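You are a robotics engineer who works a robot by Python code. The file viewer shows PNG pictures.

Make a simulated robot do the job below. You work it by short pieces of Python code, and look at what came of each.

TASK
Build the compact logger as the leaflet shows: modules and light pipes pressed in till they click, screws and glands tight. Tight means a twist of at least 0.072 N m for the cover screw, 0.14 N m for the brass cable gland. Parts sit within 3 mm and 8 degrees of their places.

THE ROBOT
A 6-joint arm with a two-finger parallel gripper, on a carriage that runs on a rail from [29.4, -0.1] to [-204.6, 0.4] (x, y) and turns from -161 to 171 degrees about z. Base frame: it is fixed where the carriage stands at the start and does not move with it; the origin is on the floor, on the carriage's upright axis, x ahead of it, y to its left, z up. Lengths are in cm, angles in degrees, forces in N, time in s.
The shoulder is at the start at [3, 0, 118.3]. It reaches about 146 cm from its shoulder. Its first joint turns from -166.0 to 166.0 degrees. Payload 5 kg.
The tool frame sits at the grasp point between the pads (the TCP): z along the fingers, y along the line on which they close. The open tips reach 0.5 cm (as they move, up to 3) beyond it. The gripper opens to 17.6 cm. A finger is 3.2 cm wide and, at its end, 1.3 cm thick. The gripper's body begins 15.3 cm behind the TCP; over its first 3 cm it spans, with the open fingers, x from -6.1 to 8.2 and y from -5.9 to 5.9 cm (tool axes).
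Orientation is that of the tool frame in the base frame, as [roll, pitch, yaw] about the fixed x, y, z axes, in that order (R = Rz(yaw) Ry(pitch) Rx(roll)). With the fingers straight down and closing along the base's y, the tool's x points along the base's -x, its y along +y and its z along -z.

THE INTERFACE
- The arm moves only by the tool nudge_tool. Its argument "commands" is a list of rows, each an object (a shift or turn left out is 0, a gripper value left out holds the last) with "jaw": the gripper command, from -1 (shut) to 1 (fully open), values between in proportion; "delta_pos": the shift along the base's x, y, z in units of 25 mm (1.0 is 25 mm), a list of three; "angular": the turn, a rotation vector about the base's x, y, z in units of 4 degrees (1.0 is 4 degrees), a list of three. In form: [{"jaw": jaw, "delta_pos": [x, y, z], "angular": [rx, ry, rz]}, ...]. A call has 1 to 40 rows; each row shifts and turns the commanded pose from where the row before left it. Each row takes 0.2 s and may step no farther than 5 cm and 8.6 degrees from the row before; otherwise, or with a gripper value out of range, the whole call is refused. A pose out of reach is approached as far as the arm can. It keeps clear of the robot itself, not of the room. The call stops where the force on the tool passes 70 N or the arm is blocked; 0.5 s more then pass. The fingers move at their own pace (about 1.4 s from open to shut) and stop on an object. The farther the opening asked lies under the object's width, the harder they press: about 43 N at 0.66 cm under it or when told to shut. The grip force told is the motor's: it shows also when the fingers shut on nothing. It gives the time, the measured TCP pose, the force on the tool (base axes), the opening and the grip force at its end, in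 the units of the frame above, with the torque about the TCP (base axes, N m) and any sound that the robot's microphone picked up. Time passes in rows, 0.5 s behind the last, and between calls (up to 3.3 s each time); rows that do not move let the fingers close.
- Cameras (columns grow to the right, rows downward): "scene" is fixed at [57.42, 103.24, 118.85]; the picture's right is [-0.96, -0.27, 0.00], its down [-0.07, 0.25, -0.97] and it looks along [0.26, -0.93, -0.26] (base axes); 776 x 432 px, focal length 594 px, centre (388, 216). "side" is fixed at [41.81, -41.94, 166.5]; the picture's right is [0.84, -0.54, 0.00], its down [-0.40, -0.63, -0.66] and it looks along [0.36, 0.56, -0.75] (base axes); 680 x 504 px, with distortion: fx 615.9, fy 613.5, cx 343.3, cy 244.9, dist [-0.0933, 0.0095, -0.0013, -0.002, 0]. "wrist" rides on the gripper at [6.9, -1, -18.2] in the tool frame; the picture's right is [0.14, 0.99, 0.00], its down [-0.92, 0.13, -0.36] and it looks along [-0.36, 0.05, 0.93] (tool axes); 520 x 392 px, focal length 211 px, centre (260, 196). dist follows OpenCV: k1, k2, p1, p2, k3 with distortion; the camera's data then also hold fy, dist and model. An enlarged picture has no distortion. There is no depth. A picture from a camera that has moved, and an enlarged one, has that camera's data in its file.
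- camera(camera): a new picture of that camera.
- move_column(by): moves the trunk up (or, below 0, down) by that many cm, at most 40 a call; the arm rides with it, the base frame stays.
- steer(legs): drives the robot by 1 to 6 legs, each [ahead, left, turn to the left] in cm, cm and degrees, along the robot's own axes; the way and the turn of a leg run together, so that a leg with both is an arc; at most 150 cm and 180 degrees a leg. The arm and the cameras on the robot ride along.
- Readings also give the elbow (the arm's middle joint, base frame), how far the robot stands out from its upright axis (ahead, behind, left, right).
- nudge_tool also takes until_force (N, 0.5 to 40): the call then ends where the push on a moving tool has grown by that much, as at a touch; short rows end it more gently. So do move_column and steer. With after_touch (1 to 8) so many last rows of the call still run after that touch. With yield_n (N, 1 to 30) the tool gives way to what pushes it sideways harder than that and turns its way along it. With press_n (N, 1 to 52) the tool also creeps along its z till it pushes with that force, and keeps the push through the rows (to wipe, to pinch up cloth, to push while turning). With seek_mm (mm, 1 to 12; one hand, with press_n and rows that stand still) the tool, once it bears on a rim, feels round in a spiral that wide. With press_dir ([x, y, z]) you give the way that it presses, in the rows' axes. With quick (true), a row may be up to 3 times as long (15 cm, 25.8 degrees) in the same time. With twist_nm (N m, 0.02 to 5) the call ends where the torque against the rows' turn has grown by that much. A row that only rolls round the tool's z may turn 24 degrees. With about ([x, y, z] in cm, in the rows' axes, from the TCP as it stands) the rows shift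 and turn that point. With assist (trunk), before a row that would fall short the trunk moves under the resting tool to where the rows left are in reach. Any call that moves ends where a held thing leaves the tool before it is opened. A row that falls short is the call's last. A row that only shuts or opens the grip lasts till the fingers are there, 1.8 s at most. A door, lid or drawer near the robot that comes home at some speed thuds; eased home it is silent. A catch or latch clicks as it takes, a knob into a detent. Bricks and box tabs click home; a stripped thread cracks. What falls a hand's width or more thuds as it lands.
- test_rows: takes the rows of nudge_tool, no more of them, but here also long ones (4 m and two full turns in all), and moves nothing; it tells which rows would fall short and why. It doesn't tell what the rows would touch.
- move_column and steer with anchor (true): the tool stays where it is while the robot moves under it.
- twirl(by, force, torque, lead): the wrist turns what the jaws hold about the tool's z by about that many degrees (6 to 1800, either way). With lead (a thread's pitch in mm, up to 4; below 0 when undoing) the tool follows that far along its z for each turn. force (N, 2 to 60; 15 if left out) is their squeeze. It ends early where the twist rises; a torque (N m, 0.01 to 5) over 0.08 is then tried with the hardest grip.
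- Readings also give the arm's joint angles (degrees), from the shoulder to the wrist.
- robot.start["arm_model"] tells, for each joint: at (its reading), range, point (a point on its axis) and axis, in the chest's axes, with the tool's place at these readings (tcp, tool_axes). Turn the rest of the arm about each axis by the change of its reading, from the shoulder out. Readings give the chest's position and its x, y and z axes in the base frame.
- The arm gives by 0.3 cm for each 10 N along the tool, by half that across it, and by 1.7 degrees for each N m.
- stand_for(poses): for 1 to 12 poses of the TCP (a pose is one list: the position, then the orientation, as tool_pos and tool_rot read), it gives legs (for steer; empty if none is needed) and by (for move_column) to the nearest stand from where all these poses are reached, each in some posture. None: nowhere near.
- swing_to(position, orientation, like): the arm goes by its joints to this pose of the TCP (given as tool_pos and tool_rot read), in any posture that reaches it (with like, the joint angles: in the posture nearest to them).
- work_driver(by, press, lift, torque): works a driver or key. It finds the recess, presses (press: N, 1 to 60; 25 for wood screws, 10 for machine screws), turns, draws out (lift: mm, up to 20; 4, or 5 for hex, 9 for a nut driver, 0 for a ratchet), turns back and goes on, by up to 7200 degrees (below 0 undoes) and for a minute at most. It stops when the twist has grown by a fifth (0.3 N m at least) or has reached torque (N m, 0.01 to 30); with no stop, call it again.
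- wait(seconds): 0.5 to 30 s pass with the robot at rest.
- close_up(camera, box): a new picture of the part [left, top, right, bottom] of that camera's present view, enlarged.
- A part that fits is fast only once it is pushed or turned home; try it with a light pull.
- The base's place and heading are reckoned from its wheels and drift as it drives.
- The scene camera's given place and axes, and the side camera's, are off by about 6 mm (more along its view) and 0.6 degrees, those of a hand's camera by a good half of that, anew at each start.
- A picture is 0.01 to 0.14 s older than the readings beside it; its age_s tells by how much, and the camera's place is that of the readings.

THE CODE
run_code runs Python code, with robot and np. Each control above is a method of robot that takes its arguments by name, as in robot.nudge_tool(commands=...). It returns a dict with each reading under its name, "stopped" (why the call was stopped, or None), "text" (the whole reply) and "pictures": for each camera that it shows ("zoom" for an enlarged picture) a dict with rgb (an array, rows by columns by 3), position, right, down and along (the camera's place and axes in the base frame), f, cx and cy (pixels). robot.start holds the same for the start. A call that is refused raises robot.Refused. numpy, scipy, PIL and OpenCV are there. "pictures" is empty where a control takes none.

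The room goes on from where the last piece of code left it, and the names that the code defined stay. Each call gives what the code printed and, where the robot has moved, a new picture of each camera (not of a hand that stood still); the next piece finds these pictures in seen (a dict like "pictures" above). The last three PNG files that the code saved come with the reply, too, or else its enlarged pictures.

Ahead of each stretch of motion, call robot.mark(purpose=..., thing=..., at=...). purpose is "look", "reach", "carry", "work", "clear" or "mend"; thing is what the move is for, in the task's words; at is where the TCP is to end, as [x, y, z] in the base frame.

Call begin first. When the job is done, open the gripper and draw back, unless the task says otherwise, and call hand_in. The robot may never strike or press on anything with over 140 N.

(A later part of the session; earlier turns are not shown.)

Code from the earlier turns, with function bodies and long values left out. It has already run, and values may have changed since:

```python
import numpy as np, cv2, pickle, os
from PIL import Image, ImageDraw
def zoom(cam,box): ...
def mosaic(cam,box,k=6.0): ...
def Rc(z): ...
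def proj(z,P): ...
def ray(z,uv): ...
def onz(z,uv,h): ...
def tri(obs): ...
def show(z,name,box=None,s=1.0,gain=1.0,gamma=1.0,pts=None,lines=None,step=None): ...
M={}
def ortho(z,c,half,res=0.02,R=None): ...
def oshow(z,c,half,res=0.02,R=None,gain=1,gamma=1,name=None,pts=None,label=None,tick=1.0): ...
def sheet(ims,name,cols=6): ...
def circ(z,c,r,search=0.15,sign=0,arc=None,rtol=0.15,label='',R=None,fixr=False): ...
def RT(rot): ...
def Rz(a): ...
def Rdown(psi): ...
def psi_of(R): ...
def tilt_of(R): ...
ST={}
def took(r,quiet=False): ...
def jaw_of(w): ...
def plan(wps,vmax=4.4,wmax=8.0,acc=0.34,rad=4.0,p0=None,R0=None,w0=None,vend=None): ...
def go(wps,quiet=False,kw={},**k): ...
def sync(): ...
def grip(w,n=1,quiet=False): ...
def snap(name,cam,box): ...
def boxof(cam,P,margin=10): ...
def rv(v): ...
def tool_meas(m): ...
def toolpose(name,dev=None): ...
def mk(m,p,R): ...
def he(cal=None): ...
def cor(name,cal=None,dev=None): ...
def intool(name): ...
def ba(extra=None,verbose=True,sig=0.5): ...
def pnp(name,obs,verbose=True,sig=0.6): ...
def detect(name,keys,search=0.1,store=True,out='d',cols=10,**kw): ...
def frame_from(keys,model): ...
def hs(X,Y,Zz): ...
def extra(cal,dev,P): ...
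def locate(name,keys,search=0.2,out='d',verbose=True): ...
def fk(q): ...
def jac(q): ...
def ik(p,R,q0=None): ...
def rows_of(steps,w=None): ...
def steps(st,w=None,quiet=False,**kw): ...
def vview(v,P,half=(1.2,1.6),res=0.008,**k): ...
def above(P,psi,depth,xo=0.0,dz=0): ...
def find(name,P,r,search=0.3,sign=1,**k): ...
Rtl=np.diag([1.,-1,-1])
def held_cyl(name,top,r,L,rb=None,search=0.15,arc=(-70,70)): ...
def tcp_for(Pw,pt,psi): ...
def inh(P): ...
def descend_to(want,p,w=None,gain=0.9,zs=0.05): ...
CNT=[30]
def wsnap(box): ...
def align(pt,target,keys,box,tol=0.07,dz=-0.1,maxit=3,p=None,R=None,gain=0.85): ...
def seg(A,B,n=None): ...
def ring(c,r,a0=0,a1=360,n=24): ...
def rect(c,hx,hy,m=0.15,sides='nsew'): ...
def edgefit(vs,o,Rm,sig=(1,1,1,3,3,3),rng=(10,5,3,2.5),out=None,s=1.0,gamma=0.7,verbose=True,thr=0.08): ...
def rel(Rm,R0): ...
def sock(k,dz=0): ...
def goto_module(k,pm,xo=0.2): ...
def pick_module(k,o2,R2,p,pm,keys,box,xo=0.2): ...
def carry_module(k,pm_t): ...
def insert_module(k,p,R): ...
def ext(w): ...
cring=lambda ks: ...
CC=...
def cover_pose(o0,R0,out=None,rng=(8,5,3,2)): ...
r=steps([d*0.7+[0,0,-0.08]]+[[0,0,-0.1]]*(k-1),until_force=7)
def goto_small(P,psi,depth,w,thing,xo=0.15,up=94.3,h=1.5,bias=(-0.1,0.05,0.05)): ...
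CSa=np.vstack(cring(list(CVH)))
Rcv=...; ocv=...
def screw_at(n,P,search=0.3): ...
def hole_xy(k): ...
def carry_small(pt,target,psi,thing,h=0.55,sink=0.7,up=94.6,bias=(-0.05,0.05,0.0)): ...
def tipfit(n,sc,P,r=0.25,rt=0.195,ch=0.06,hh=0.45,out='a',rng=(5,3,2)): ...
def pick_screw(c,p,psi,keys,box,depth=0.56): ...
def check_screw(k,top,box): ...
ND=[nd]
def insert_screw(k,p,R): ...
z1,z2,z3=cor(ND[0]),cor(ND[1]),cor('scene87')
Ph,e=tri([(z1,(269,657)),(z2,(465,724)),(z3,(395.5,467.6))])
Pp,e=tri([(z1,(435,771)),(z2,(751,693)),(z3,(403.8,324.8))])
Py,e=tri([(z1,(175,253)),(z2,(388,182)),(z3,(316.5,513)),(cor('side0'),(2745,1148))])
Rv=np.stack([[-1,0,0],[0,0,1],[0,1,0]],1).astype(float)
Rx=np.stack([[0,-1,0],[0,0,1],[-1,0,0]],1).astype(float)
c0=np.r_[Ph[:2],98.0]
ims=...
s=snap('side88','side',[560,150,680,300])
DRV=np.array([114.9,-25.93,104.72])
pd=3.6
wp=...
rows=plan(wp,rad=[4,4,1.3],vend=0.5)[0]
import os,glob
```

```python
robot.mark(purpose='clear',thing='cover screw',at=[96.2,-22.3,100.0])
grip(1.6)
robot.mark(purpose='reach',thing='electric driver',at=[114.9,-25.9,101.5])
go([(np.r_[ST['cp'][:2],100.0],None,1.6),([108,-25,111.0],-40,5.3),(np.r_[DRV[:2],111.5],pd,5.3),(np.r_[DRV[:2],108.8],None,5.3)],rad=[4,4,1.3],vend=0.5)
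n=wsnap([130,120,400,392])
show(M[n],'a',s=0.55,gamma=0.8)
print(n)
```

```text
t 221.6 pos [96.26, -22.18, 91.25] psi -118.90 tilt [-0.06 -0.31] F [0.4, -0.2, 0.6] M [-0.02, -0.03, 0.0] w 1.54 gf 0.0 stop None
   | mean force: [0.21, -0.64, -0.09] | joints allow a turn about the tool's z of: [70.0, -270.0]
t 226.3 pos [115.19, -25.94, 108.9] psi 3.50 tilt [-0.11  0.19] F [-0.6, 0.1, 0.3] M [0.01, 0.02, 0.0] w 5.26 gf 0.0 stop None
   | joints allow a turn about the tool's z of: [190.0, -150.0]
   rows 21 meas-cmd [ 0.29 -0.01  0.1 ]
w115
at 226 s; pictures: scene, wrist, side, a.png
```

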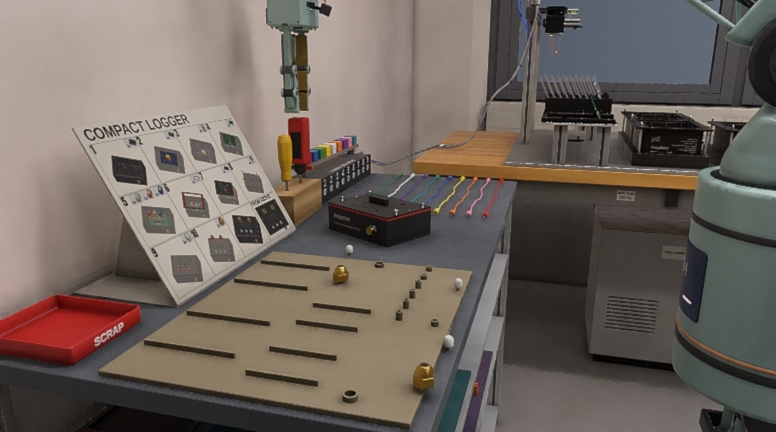

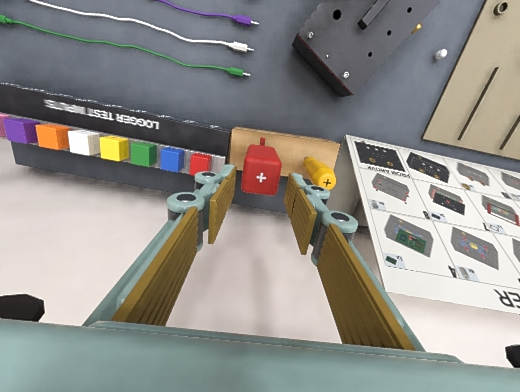

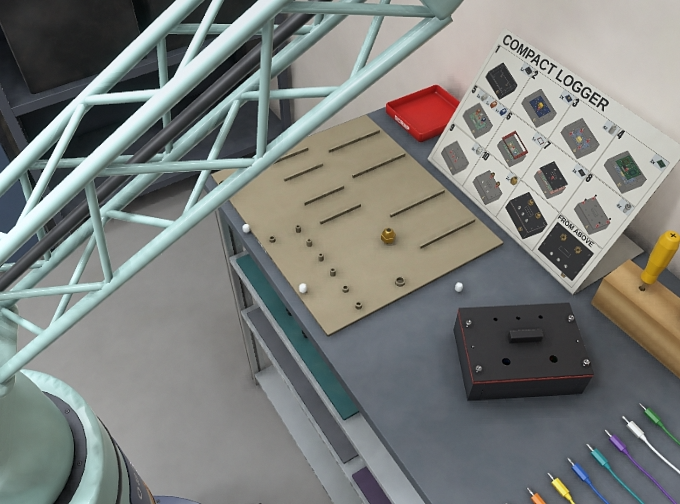

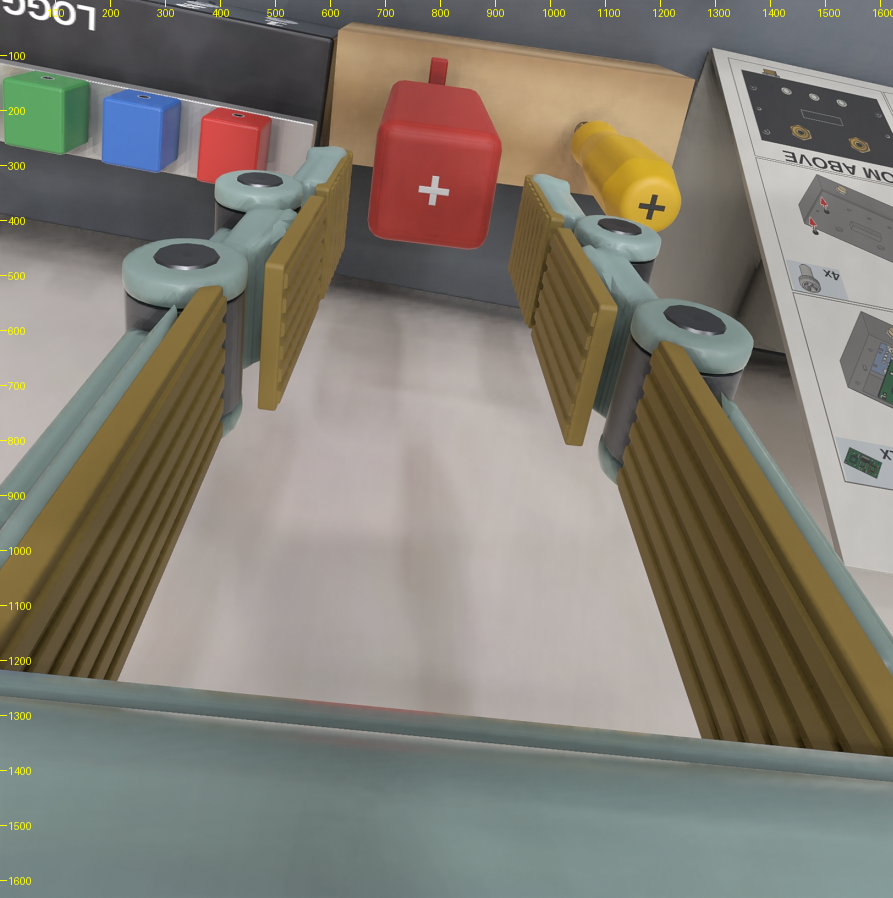

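```python
nW=n
snap('scD1','scene',[262,60,342,230])
zw=cor(nW); zc=cor('scD1')
i1=oshow(zw,np.array(DRV),3.2,0.012,R=Rz(pd),gamma=0.8,pts=[DRV])
i2=show(zc,None,s=0.8,gamma=0.7,pts=proj(zc,[DRV,Ph]))
sheet([i1,i2],'a',2)
print(toolpose(nW)[0], ST['p'])
```

```text
[115.10231705 -25.86795676 108.87062751] [115.19 -25.94 108.9 ]
at 226 s; pictures: a.png
```

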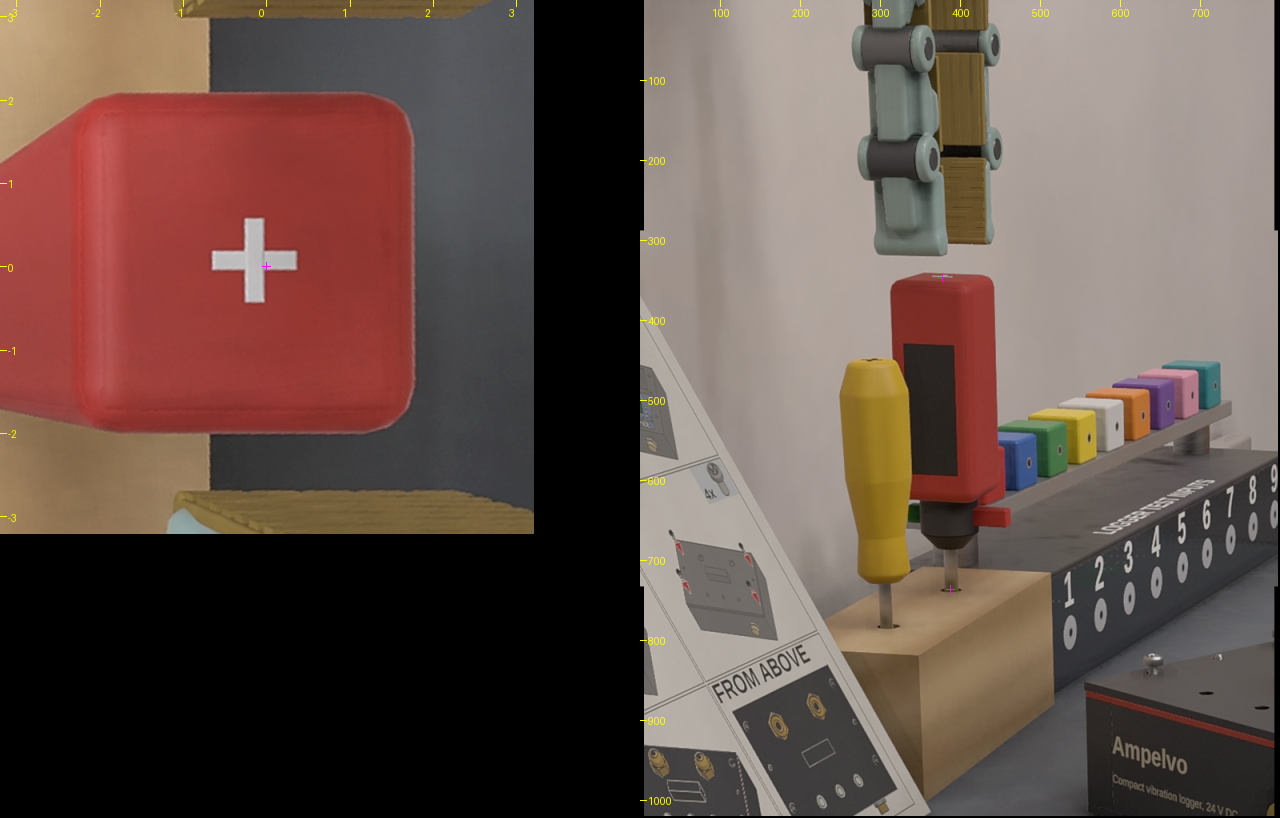

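```python
ctop=np.array(DRV)+Rz(pd)@[-0.14,0.07,0]
uvw=proj(zw,ctop); 
Pt,e=tri([(zw,uvw),(zc,proj(zc,DRV)+[-1,0])]); print(Pt,e)
p,R=toolpose(nW); print('in tool',(Pt-p)@R)
# red cube: hole mark on its front face
Pc,e=tri([(zw,(433,208)),(zc,(487,462))]); print('blue/red test',Pc,e)
Pc,e=tri([(zw,(261,176)),(zc,(487,462))]); print('blue',Pc,e)
Pc,e=tri([(zw,(86,139)),(zc,(528,452))]); print('green',Pc,e)
show(zc,'a',[230,400,560,780],s=2.5,gamma=0.6)
```

```text
[114.8273166  -25.84105531 104.71158061] [0.07125145541970937, 0.07125145541973618]
in tool [0.26778989 0.03169441 4.15948363]
blue/red test [114.29307588 -33.91360775  99.31271382] [0.47798807226343876, 0.47798807226344425]
blue [115.10483702 -37.6140756   98.73596918] [0.19392891683139593, 0.1939289168313866]
green [114.92486951 -41.46954883  98.69592292] [0.05517366431768866, 0.05517366431768196]
at 226 s; pictures: a.png
```

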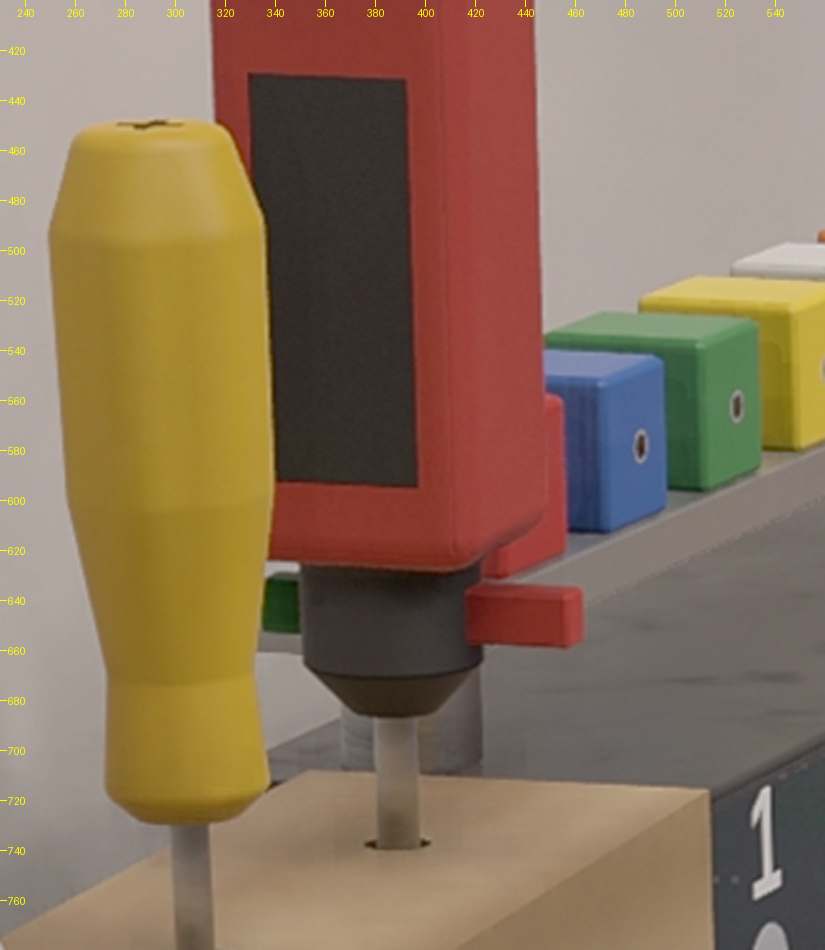

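```python
robot.mark(purpose='reach',thing='electric driver',at=[114.9,-25.9,100.4])
go([([114.75,-25.9,106.5],None,None),([114.75,-25.9,100.4],None,5.2)],vmax=2.5,rad=1.0,vend=0.5)
n=wsnap([200,150,330,330])
p,R=toolpose(n); print(p)
z=cor(n); oshow(z,Pt,3.2,0.012,R=Rz(pd),gamma=0.8,pts=[Pt],name='a')
```

```text
t 228.0 pos [115.08, -25.86, 100.43] psi 3.50 tilt [-0.01  0.1 ] F [0.0, -0.4, -0.6] M [0.03, 0.02, 0.01] w 5.26 gf 0.1 stop None
   | joints allow a turn about the tool's z of: [190.0, -150.0]
   rows 7 meas-cmd [0.33 0.04 0.03]
[115.02416023 -25.89785407 100.47582545]
at 228 s; pictures: scene, wrist, side, a.png
```

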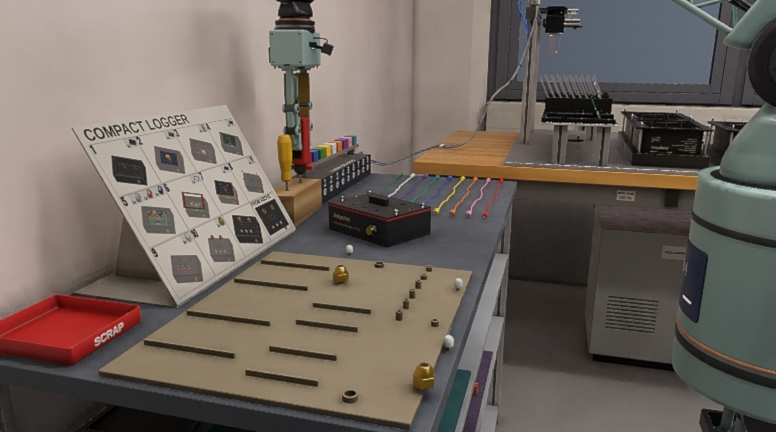

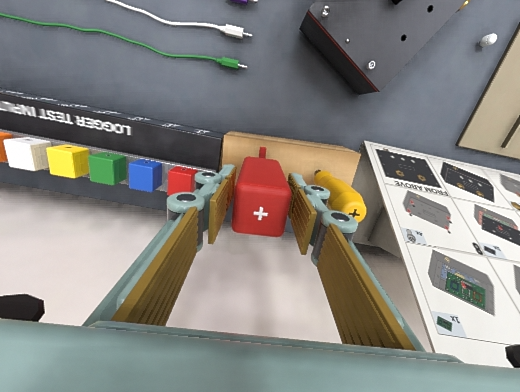

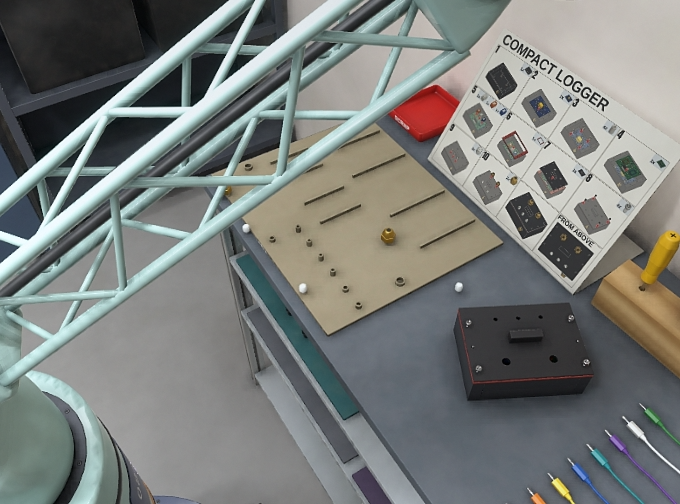

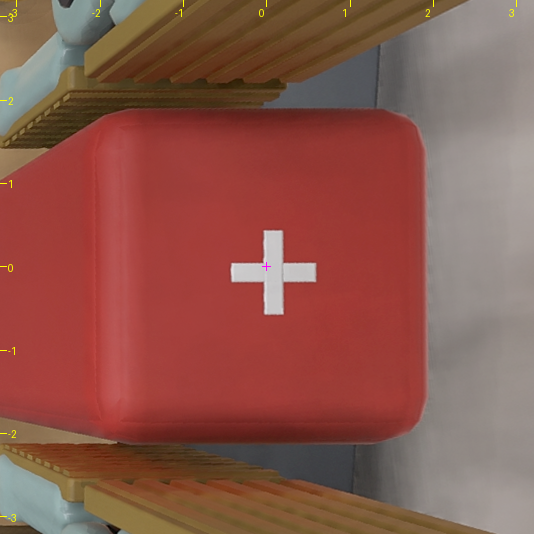

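```python
robot.mark(purpose='reach',thing='electric driver',at=[115.0,-25.9,100.4])
grip(0.0)
n=wsnap([200,150,330,330]); nG=n
GRASP=dict(p=ST['p'].copy(),cp=ST['cp'].copy(),R=ST['R'].copy(),tp=toolpose(n)[0])
snap('scD2','scene',[262,60,342,230])
z=cor(n); i1=oshow(z,Pt,3.2,0.012,R=Rz(pd),gamma=0.8,pts=[Pt])
H1=hole_xy('h1'); print(H1)
robot.mark(purpose='carry',thing='electric driver',at=[H1[0],H1[1],110.0])
go([([114.8,-25.9,111.3],None,None),([106,-22,111.3],None,None),([H1[0]-0.15,H1[1],110.0],None,None)],vmax=3.0,rad=[2.0,4.0],vend=0.5)
snap('scD3','scene',[300,60,400,230]); snap('sdD3','side',[540,180,680,380])
sheet([i1,show(cor('scD3'),None,s=0.8,gamma=0.7),show(cor('sdD3'),None,s=0.6,gamma=0.7)],'a',3)
```

```text
t 229.1 pos [115.1, -25.88, 100.41] psi 3.50 tilt [-0.01  0.1 ] F [-0.3, -1.0, -0.3] M [0.0, -0.01, 0.0] w 4.2 gf 42.4 stop None
   | mean force: [-0.23, -0.39, 0.05] | joints allow a turn about the tool's z of: [190.0, -150.0]
[100.35503674 -15.09645387  88.46345034]
t 232.2 pos [100.44, -15.06, 110.02] psi 3.50 tilt [0.1  0.01] F [-1.2, -0.2, -3.1] M [-0.02, 0.0, 0.02] w 4.2 gf 41.6 stop None
   | joints allow a turn about the tool's z of: [180.0, -150.0]
   rows 14 meas-cmd [0.23 0.04 0.02]
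at 232 s; pictures: scene, wrist, side, a.png
```

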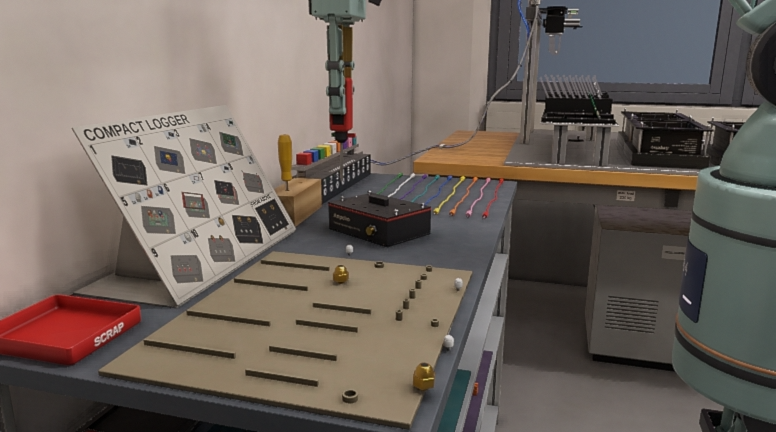

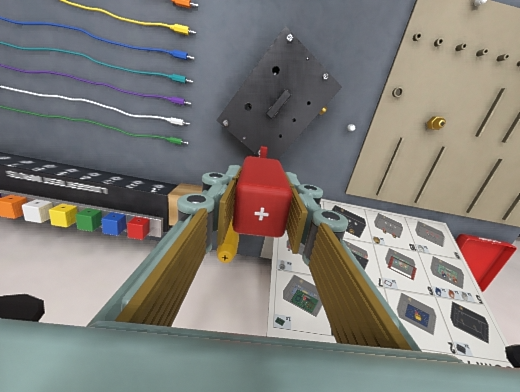

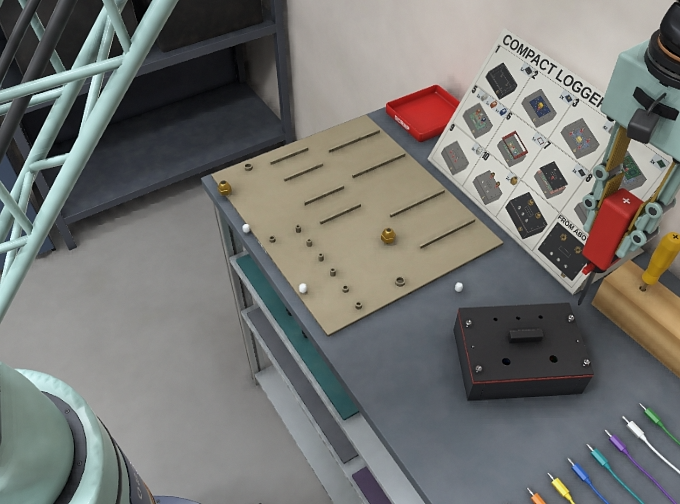

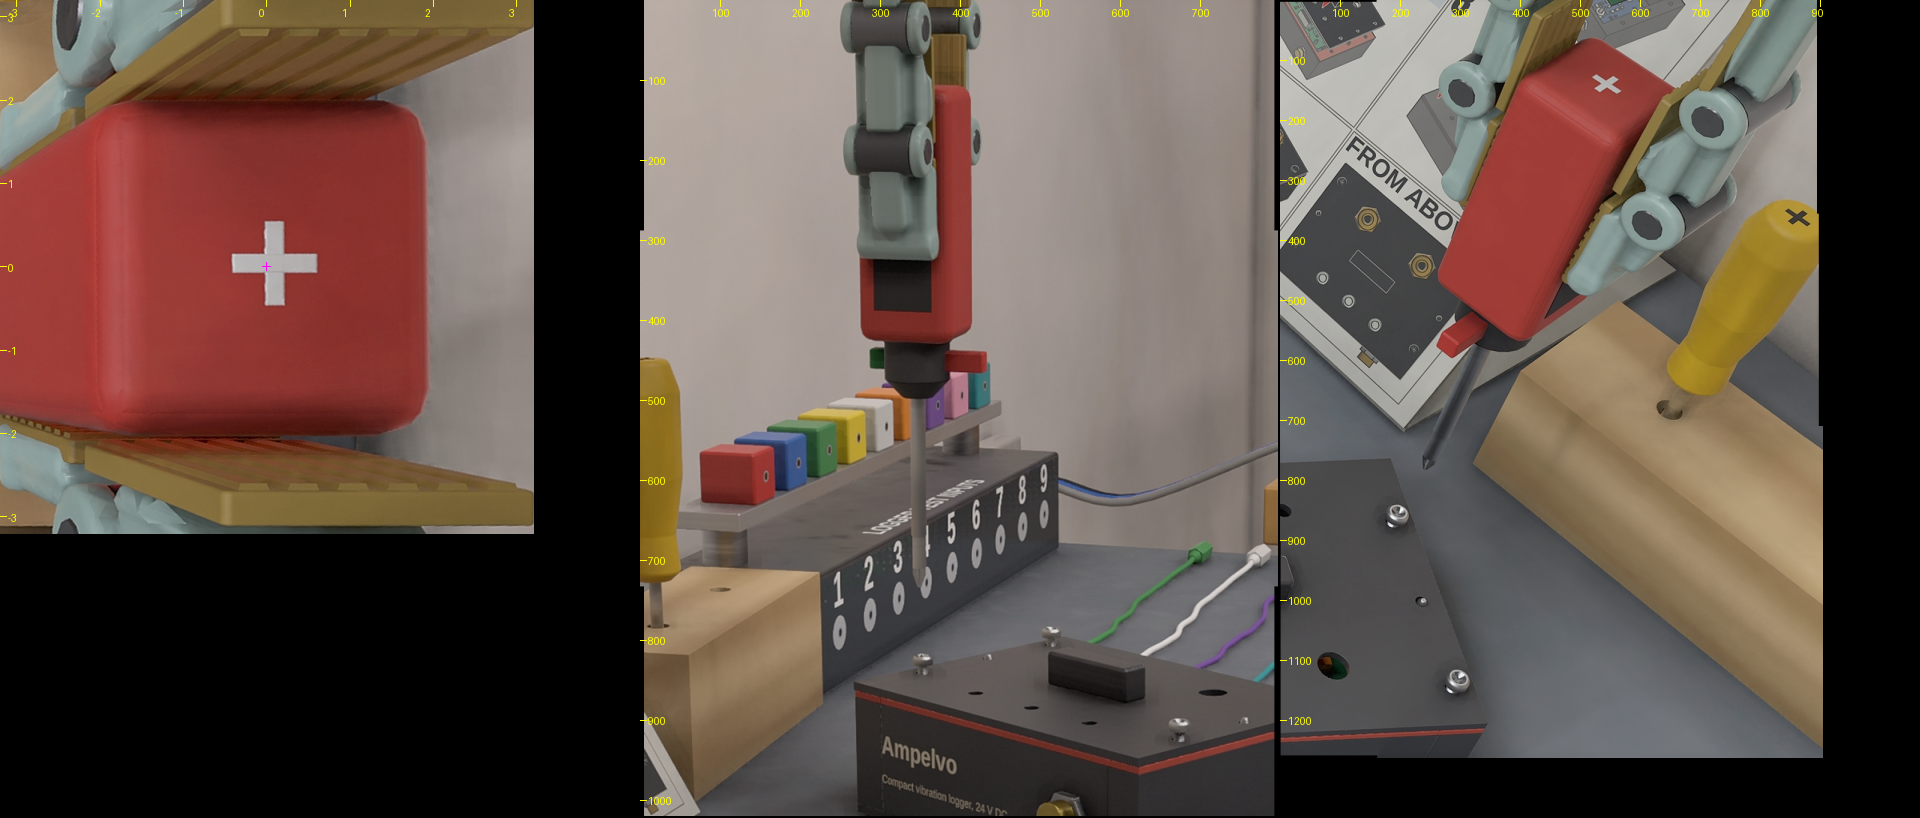

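```python
zc=cor('scD3'); zs=cor('sdD3')
sheet([show(zc,None,[310,670,400,860],s=5,gamma=0.6),show(zs,None,[160,720,290,910],s=5,gamma=0.6)],'a',2)
print(proj(zc,H1+[0,0,0.89]),proj(zs,H1+[0,0,0.89]))
```

```text
[353.33251242 817.48643961] [197.62271253 850.88533726]
at 232 s; pictures: a.png
```

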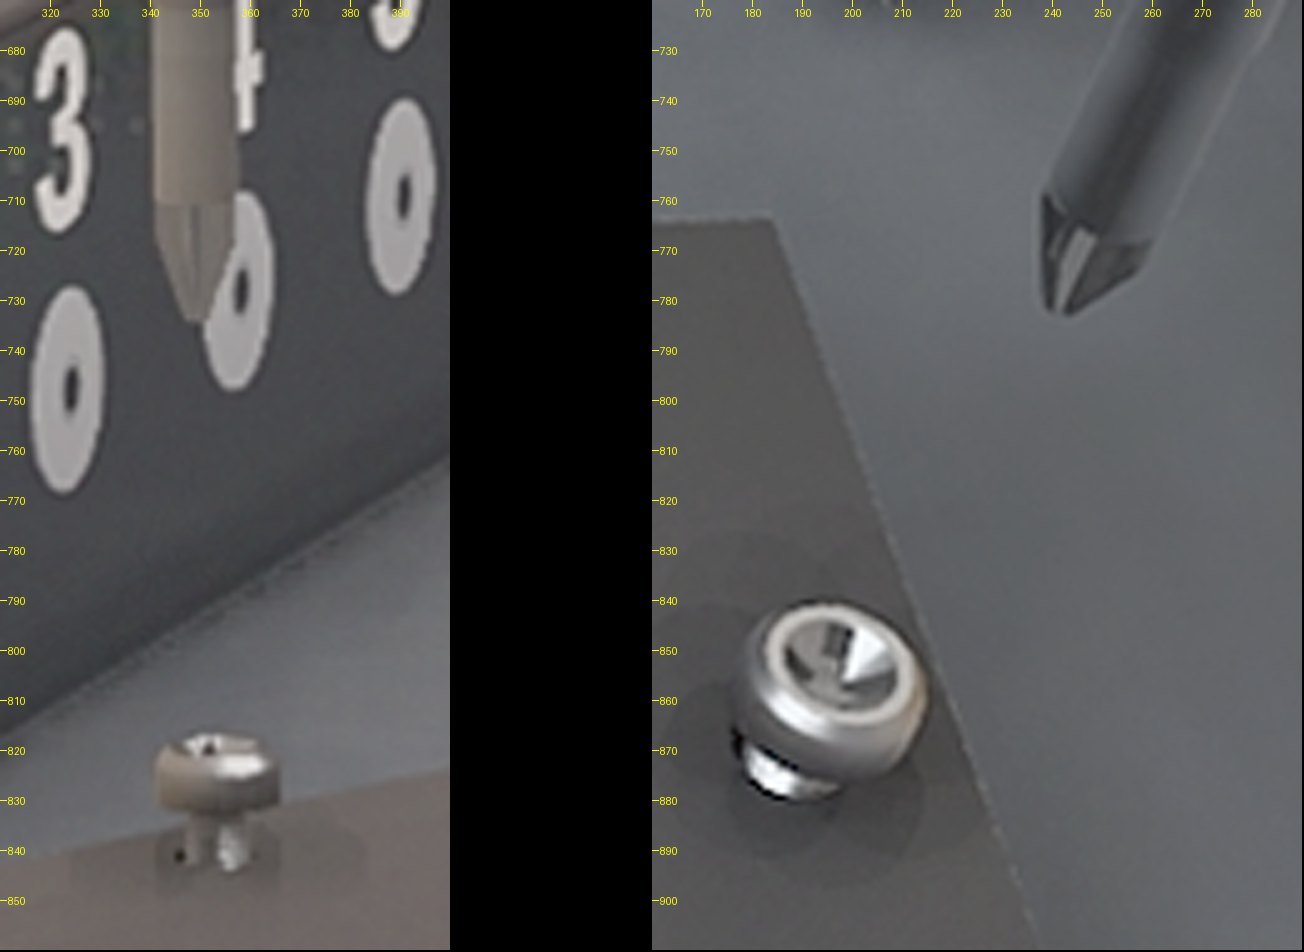

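```python
T,e=tri([(zc,(349.5,734)),(zs,(242,781.5))]); print('tip',T,e)
Hh,e=tri([(zc,(353.3,819)),(zs,(197.7,852.3))]); print('head',Hh,e)
print('tip in tool',(T-ST['p'])@ST['R'], 'tip-cmd',T-ST['cp'])
def bitmodel(z,P,L=5.5,r=0.3):
    d=P-z['position']; a=np.degrees(np.arctan2(d[1],d[0])); e=Rz(a)[:,1]
    return np.vstack([seg(e*r+[0,0,1.0],e*r+[0,0,L],n=40),seg(-e*r+[0,0,1.0],-e*r+[0,0,L],n=40),
       seg(e*0.08+[0,0,0.05],e*0.27+[0,0,0.62],n=6),seg(-e*0.08+[0,0,0.05],-e*0.27+[0,0,0.62],n=6),seg(-e*0.06,e*0.06,n=4)])
o,Rb=edgefit([(zc,bitmodel(zc,T)),(zs,bitmodel(zs,T,L=4.5))],T,np.eye(3),sig=(.3,.3,.1,2,2,0.001),rng=(4,3,2),out='a',s=3,gamma=0.6,thr=0.04)
print(o,Rb[:,2])
def head_side(zs,k,z=89.3,search=0.25):
    H=hole_xy(k); return circ(zs,[H[0],H[1],z],0.25,search,1,rtol=0.08,label=k)
snap('sdD3b','side',[445,280,610,400])
ims=[]
for k in ['h1','h2','h3','h4']:
    c,rr,im=head_side(cor('sdD3b'),k,Hh[2]); ims.append(im); print(k,c.round(3),rr,(c-hole_xy(k)).round(3))
sheet(ims,'b',4)
```

```text
tip [100.51317191 -15.25797302  92.40019458] [0.007526344068531951, 0.007526344068560361]
head [100.36448627 -15.10942541  89.29554555] [0.0030147965578728965, 0.0030147965579213052]
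tip in tool [-0.03019703 -0.2020708  17.61988496] tip-cmd [  0.30813517  -0.16151916 -17.59980542]
edgefit dx [-0.008  0.007 -0.035  0.117 -0.224 -0.   ] [(95, 0.56), (77, 0.24)]
[100.50504383 -15.25084853  92.36542773] [-0.00390693 -0.00205072  0.99999027]
h1 [100.357 -15.128  89.296] 0.28635545101704873 [ 0.002 -0.031  0.832]
h2 [ 96.445 -22.115  89.296] 0.28439652149754163 [-0.018 -0.028  0.832]
h3 [86.206 -7.229 89.296] 0.2859858461997345 [ 0.005 -0.013  0.832]
h4 [ 82.304 -14.204  89.296] 0.2840618062405264 [-0.005  0.002  0.832]
at 232 s; pictures: a.png, b.png
```

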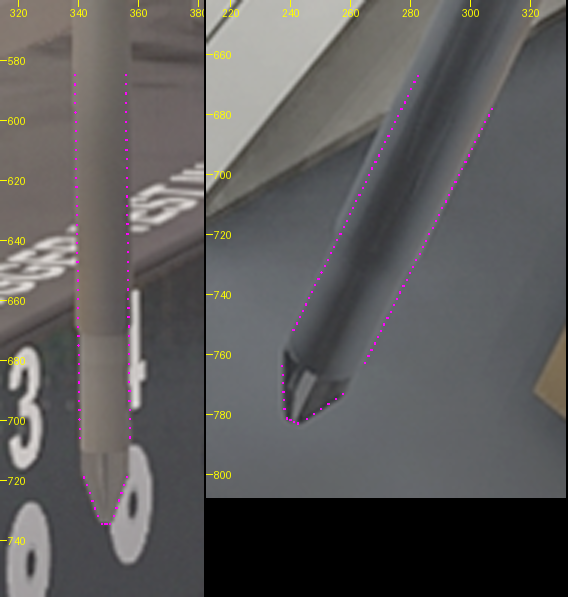

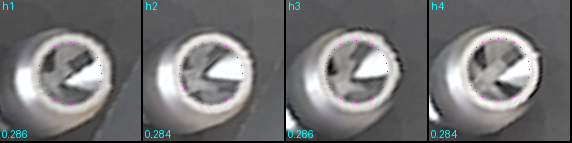

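```python
HD={k:np.r_[hole_xy(k)[:2]+[0.0,-0.012],89.30] for k in ['h1','h2','h3','h4']}
TT=np.array([-0.03,-0.2,17.63])
def tipmeas(k,out='a'):
    P=ST['p']+ST['R']@TT; CNT[0]+=1; a,b='sc%d'%CNT[0],'sd%d'%CNT[0]
    pts=[P+[0,0,4.5],HD[k]-[0,0,1.0]]
    snap(a,'scene',boxof('scene',pts,8)); snap(b,'side',boxof('side',pts,10))
    zc,zs=cor(a),cor(b)
    def bm(z):
        d=P-z['position']; an=np.degrees(np.arctan2(d[1],d[0])); e=Rz(an)[:,1]
        return np.vstack([seg(e*.3+[0,0,1.0],e*.3+[0,0,2.2],n=12),seg(-e*.3+[0,0,1.0],-e*.3+[0,0,2.2],n=12),seg(e*.35+[0,0,2.6],e*.35+[0,0,4.2],n=12),seg(-e*.35+[0,0,2.6],-e*.35+[0,0,4.2],n=12),
           seg(e*0.08+[0,0,0.05],e*0.27+[0,0,0.62],n=6),seg(-e*0.08+[0,0,0.05],-e*0.27+[0,0,0.62],n=6),seg(-e*0.06,e*0.06,n=4)])
    o,_=edgefit([(zc,bm(zc)),(zs,bm(zs))],P,np.eye(3),sig=(.3,.3,.05,.3,.3,0.001),rng=(6,4,2.5),out=None,thr=0.04,verbose=False)
    ims=[]
    for z in (zc,zs):
        u=proj(z,[o,HD[k]]); c=u.mean(0); S=bm(z)
        im=show(z,None,[c[0]-45,c[1]-90,c[0]+55,c[1]+45],s=4,gamma=0.6,pts=u); d=ImageDraw.Draw(im); l,t=max(0,int(round(c[0]-45))),max(0,int(round(c[1]-90)))
        for q in proj(z,o+S[:,:3]): d.point(((q[0]-l)*4,(q[1]-t)*4),fill=(0,255,255))
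        ims.append(im)
    sheet(ims,out,2)
    print('tip',o.round(3),'tip-head',(o-HD[k]).round(3),'in tool',((o-ST['p'])@ST['R']).round(3))
    return o
d=HD['h1']+[0,0,0.55]-T
robot.mark(purpose='carry',thing='electric driver to cover screw',at=(ST['p']+d).round(1).tolist())
go([(ST['cp']+[d[0]*0.9,d[1]*0.9,d[2]*0.4],None,None),(ST['cp']+[d[0]*0.9,d[1]*0.9,d[2]],None,None)],vmax=1.2,rad=0.5,vend=0.5)
o=tipmeas('h1')
```

```text
t 233.9 pos [100.32, -15.02, 107.53] psi 3.50 tilt [-0.11  0.19] F [0.1, -0.1, -3.6] M [-0.01, 0.0, 0.0] w 4.2 gf 42.1 stop None
   | joints allow a turn about the tool's z of: [180.0, -150.0]
   rows 6 meas-cmd [ 0.26 -0.06  0.08]
tip [100.377 -15.106  89.846] tip-head [0.022 0.002 0.546] in tool [-0.083 -0.151 17.683]
at 234 s; pictures: scene, wrist, side, a.png
```

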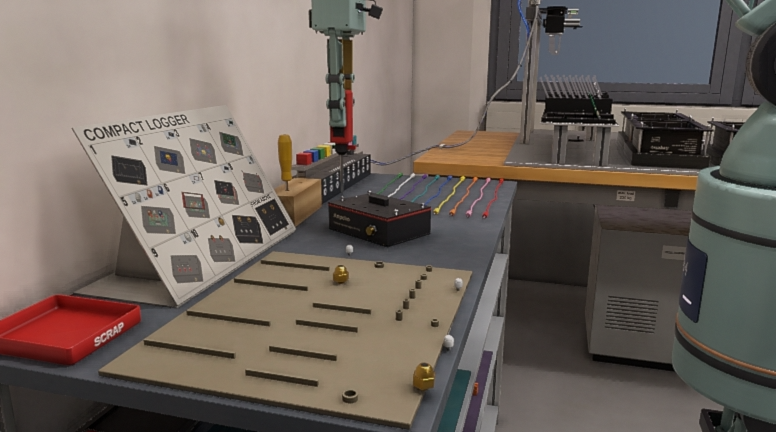

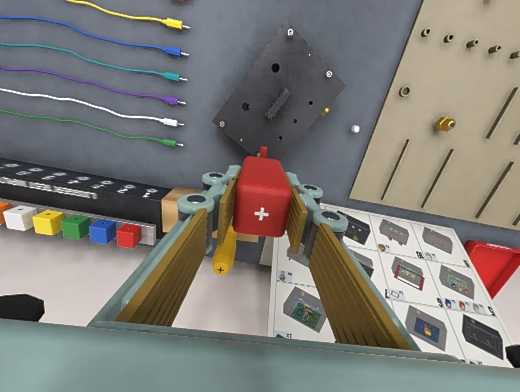

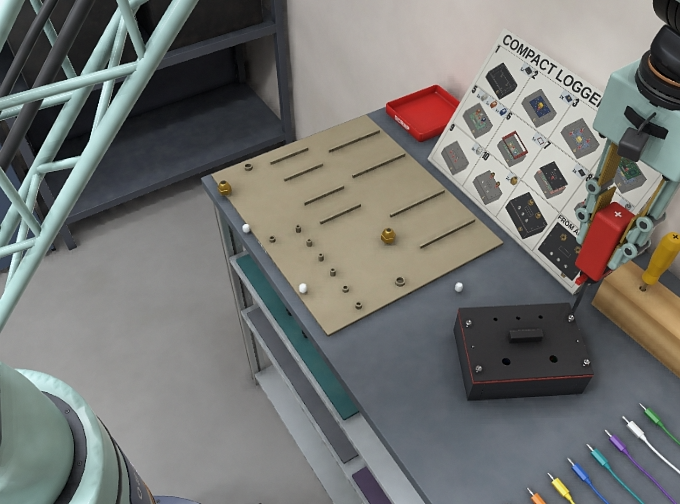

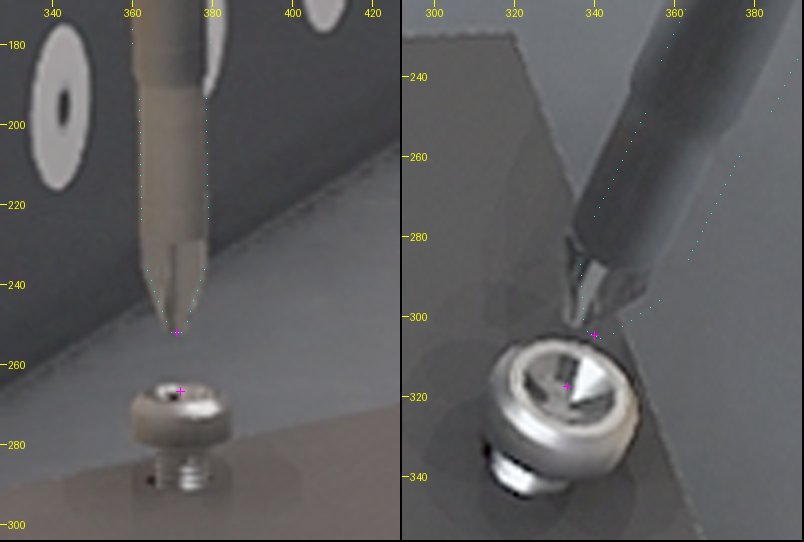

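```python
a,b='sc%d'%CNT[0],'sd%d'%CNT[0]
T2,e=tri([(cor(a),(370.5,252)),(cor(b),(335.8,301.5))]); print(T2,e,T2-HD['h1'],(T2-ST['p'])@ST['R'])
```

```text
[100.35339363 -14.98367396  89.87086606] [0.007845673180968814, 0.007845673180978301] [-0.00164311  0.1247799   0.57086606] [-0.06636993 -0.02742213 17.65905687]
at 234 s; pictures: none, as the robot has not moved
```

```python
robot.mark(purpose='work',thing='cover screw',at=(ST['p']-[0,0,1.3]).round(1).tolist())
CP0=ST['cp'].copy(); P0_=ST['p'].copy()
r=robot.work_driver(by=3600,press=10,torque=0.12); took(r); print(r['text'])
def look_screw(k,out='a'):
    CNT[0]+=1; a,b='sc%d'%CNT[0],'sd%d'%CNT[0]; pts=[HD[k]+[0,0,2],HD[k]-[0,0,1.0]]
    snap(a,'scene',boxof('scene',pts,8)); snap(b,'side',boxof('side',pts,10)); ims=[]
    for z in (cor(a),cor(b)):
        u=proj(z,[HD[k],HD[k]-[0,0,0.84]]); c=u[0]
        ims.append(show(z,None,[c[0]-50,c[1]-80,c[0]+50,c[1]+55],s=4,gamma=0.6,pts=u))
    if out: sheet(ims,out,2)
    return ims
look_screw('h1')
```

```text
Traceback (most recent call last):
  File "code114", line 3, in <module>
    r=robot.work_driver(by=3600,press=10,torque=0.12); took(r); print(r['text'])
Refused: null is not a number from 0 to 20
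at 234 s; pictures: none, as the robot has not moved
```

```python
def look_screw(k,out='a'):
    CNT[0]+=1; a,b='sc%d'%CNT[0],'sd%d'%CNT[0]; pts=[HD[k]+[0,0,2],HD[k]-[0,0,1.0]]
    snap(a,'scene',boxof('scene',pts,8)); snap(b,'side',boxof('side',pts,10)); ims=[]
    for z in (cor(a),cor(b)):
        u=proj(z,[HD[k],HD[k]-[0,0,0.84]]); c=u[0]
        ims.append(show(z,None,[c[0]-50,c[1]-80,c[0]+50,c[1]+55],s=4,gamma=0.6,pts=u))
    if out: sheet(ims,out,2)
    return ims
robot.mark(purpose='work',thing='cover screw',at=(ST['p']-[0,0,1.3]).round(1).tolist())
r=robot.work_driver(by=3600,press=10,lift=4,torque=0.12); took(r); print(r['text'])
look_screw('h1');
```

```text
t 263.0 pos [99.67, -18.05, 106.0] psi 3.71 tilt [1.88 9.59] F [-0.6, 0.0, -2.7] M [-0.09, 0.0, 0.01] w 4.2 gf 42.2 stop the twist has grown
   | heard: click | turned: 0.0 | stopped: the twist has grown
t: 263.0
tool_pos: [99.67, -18.05, 106.0]
tool_rot: [170.5, 2.5, -176.5]
ft_force: [-0.6, 0.0, -2.7]
moment: [-0.09, 0.0, 0.01]
grip_width: 4.2
grip_force: 42.2
joint angles: [17.2, 36.4, 0.0, 97.0, 13.3, 48.4, -30.0]
elbow: [62.81, -12.58, 167.92]
trunk travel left (down, up): [-15.0, 20.0]
robot x, y, heading: [19.99, 0.09, -0.0]
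stands out: [85.9, 247.3, 34.5, 30.1]
chest position: [19.69, 0.09, 118.35]
chest axes: [[1.0, -0.0018, -0.0001], [0.0018, 1.0, 0.0], [0.0001, 0.0, 1.0]]
heard: click
turned: 0.0
stopped: the twist has grown
at 263 s; pictures: scene, wrist, side, a.png
```

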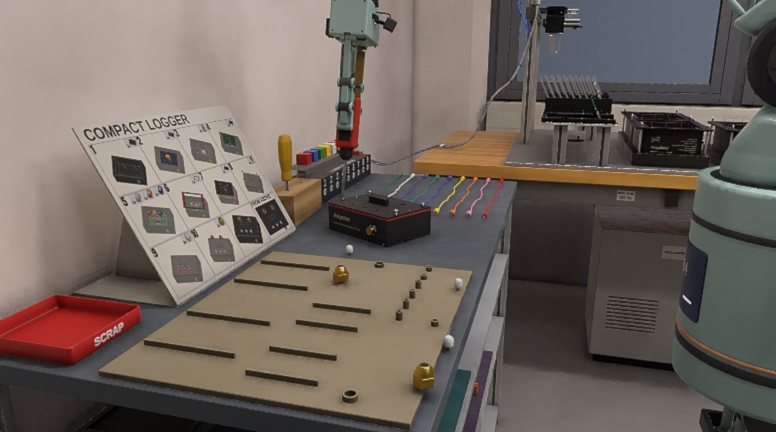

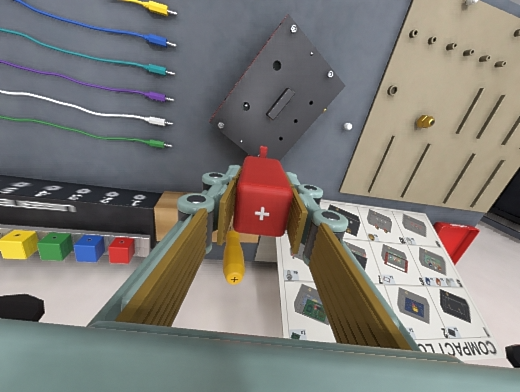

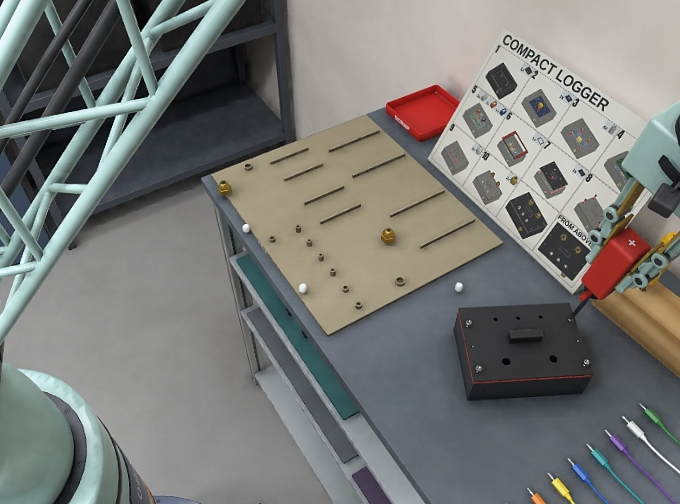

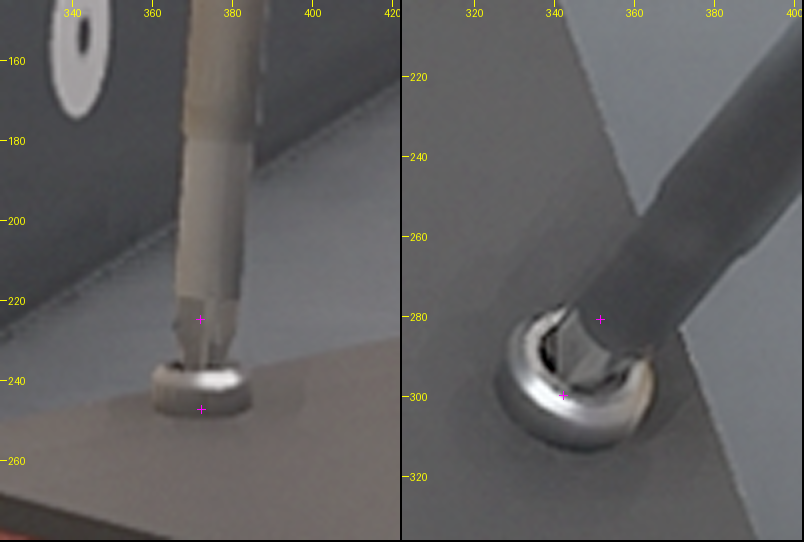

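```python
snap('sdE','side',[445,280,610,400]); snap('scE','scene',[320,175,440,246])
o_,R_=edgefit([(cor('sdE'),CSa),(cor('scE'),CC)],ocv,Rcv,sig=(.5,.5,.1,.3,.3,2),out='a',s=1.0)
print((o_-ocv).round(3),rel(R_,Rcv).round(2))
n=wsnap([200,150,330,330])
ims=[]
for nn in (nG,n):
    ims.append(oshow(intool(nn),np.array([0.1,0,-4.25]),2.6,0.012,R=Rtl,gamma=0.8))
sheet(ims,'b',2)
print('tip by kinematics',ST['p']+ST['R']@[-0.05,-0.1,17.65])
```

```text
edgefit dx [-0.025  0.01  -0.006 -0.026  0.018 -0.085] [(247, 0.25), (313, 0.04)]
[ 0.021  0.017 -0.006] [-0.03  0.02 -0.08]
tip by kinematics [100.30666647 -15.19133878  88.59431955]
at 263 s; pictures: a.png, b.png
```

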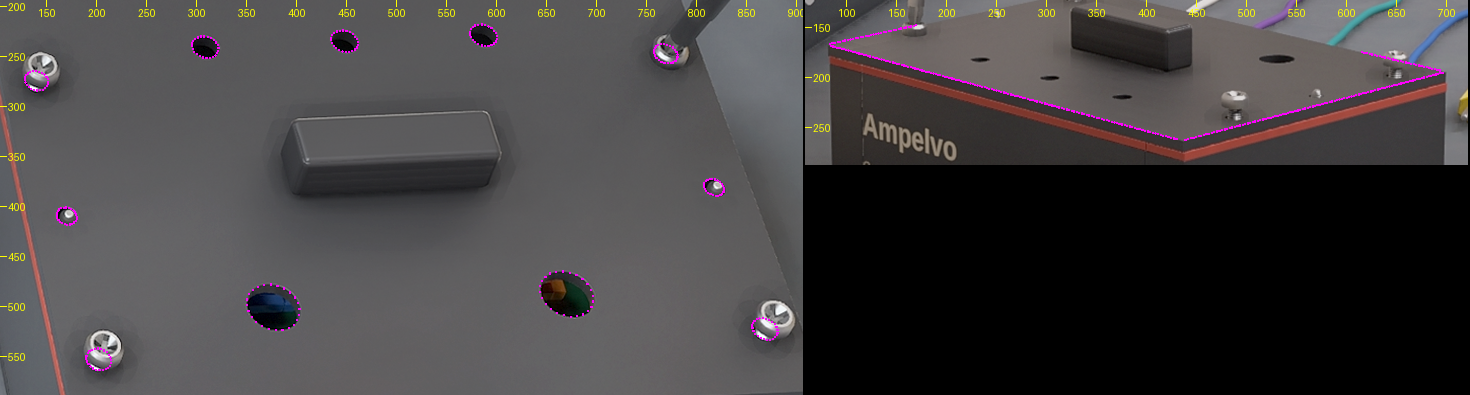

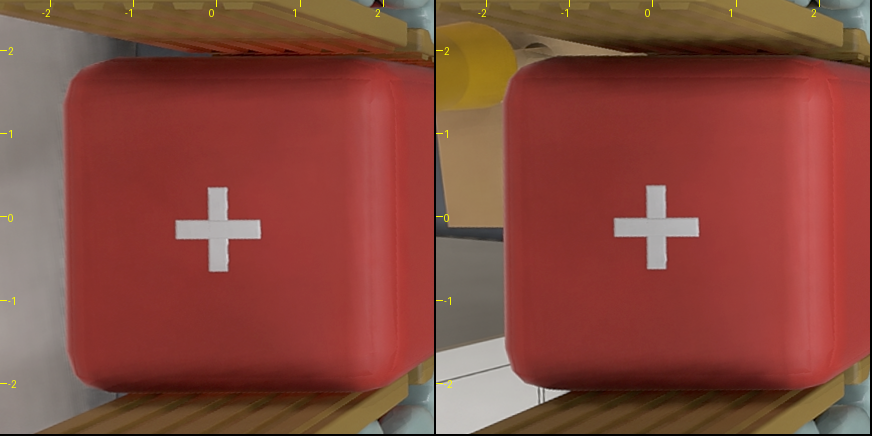

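```python
TT=np.array([-0.06,-0.08,17.66])
def resync():
    sync(); ST['cR']=ST['R'].copy(); ST['cw']=0.0
def to_screw(k,h=0.65,bias=(0.05,0,0.05),up=2.6):
    resync(); R=ST['R']; c=ST['cp']
    tg=HD[k]+[0,0,h]-Rdown(pd)@TT-np.array(bias)
    robot.mark(purpose='carry',thing='electric driver to cover screw',at=tg.round(1).tolist())
    p1=c-R[:,2]*(up+1.0)
    go([(p1,None,None),(tg+[0,0,up-0.3],pd,None),(tg,None,None)],vmax=3.5,rad=[1.5,1.3],vend=0.4)
def tipmeas(k,out='a',uv=None):
    P=ST['p']+ST['R']@TT; CNT[0]+=1; a,b='sc%d'%CNT[0],'sd%d'%CNT[0]
    pts=[P+[0,0,4.5],HD[k]-[0,0,1.0]]
    snap(a,'scene',boxof('scene',pts,8)); snap(b,'side',boxof('side',pts,10))
    zc,zs=cor(a),cor(b)
    def bm(z,shaft=True):
        d=P-z['position']; an=np.degrees(np.arctan2(d[1],d[0])); e=Rz(an)[:,1]
        return np.vstack([seg(e*.3+[0,0,1.0],e*.3+[0,0,2.2],n=12),seg(-e*.3+[0,0,1.0],-e*.3+[0,0,2.2],n=12),seg(e*.35+[0,0,2.6],e*.35+[0,0,4.2],n=12),seg(-e*.35+[0,0,2.6],-e*.35+[0,0,4.2],n=12),
           seg(e*0.08+[0,0,0.05],e*0.27+[0,0,0.62],n=6),seg(-e*0.08+[0,0,0.05],-e*0.27+[0,0,0.62],n=6),seg(-e*0.06,e*0.06,n=4)])
    o,_=edgefit([(zc,bm(zc)),(zs,bm(zs))],P,np.eye(3),sig=(.2,.2,.05,.2,.2,0.001),rng=(4,3,2),out=None,thr=0.04,verbose=False)
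    ims=[]
    for z in (zc,zs):
        u=proj(z,[o,HD[k]]); c=u.mean(0); S=bm(z)
        im=show(z,None,[c[0]-45,c[1]-90,c[0]+55,c[1]+45],s=4,gamma=0.6,pts=u); d=ImageDraw.Draw(im); l,t=max(0,int(round(c[0]-45))),max(0,int(round(c[1]-90)))
        for q in proj(z,o+S[:,:3]): d.point(((q[0]-l)*4,(q[1]-t)*4),fill=(0,255,255))
        ims.append(im)
    sheet(ims,out,2)
    print('kin tip-head',(P-HD[k]).round(3),'fit tip-head',(o-HD[k]).round(3),'in tool',((o-ST['p'])@ST['R']).round(3))
    return o,zc,zs
to_screw('h4')
o,zc,zs=tipmeas('h4')
look_screw('h1','b');
```

```text
t 265.7 pos [82.37, -14.19, 107.89] psi 3.40 tilt [0.08 0.31] F [0.2, -0.2, -3.1] M [0.0, 0.05, -0.03] w 4.2 gf 42.7 stop None
   | joints allow a turn about the tool's z of: [190.0, -150.0]
   rows 11 meas-cmd [ 0.18 -0.05  0.33]
kin tip-head [0.151 0.046 0.93 ] fit tip-head [0.115 0.019 0.937] in tool [-0.023 -0.105 17.653]
at 266 s; pictures: scene, wrist, side, a.png, b.png
```

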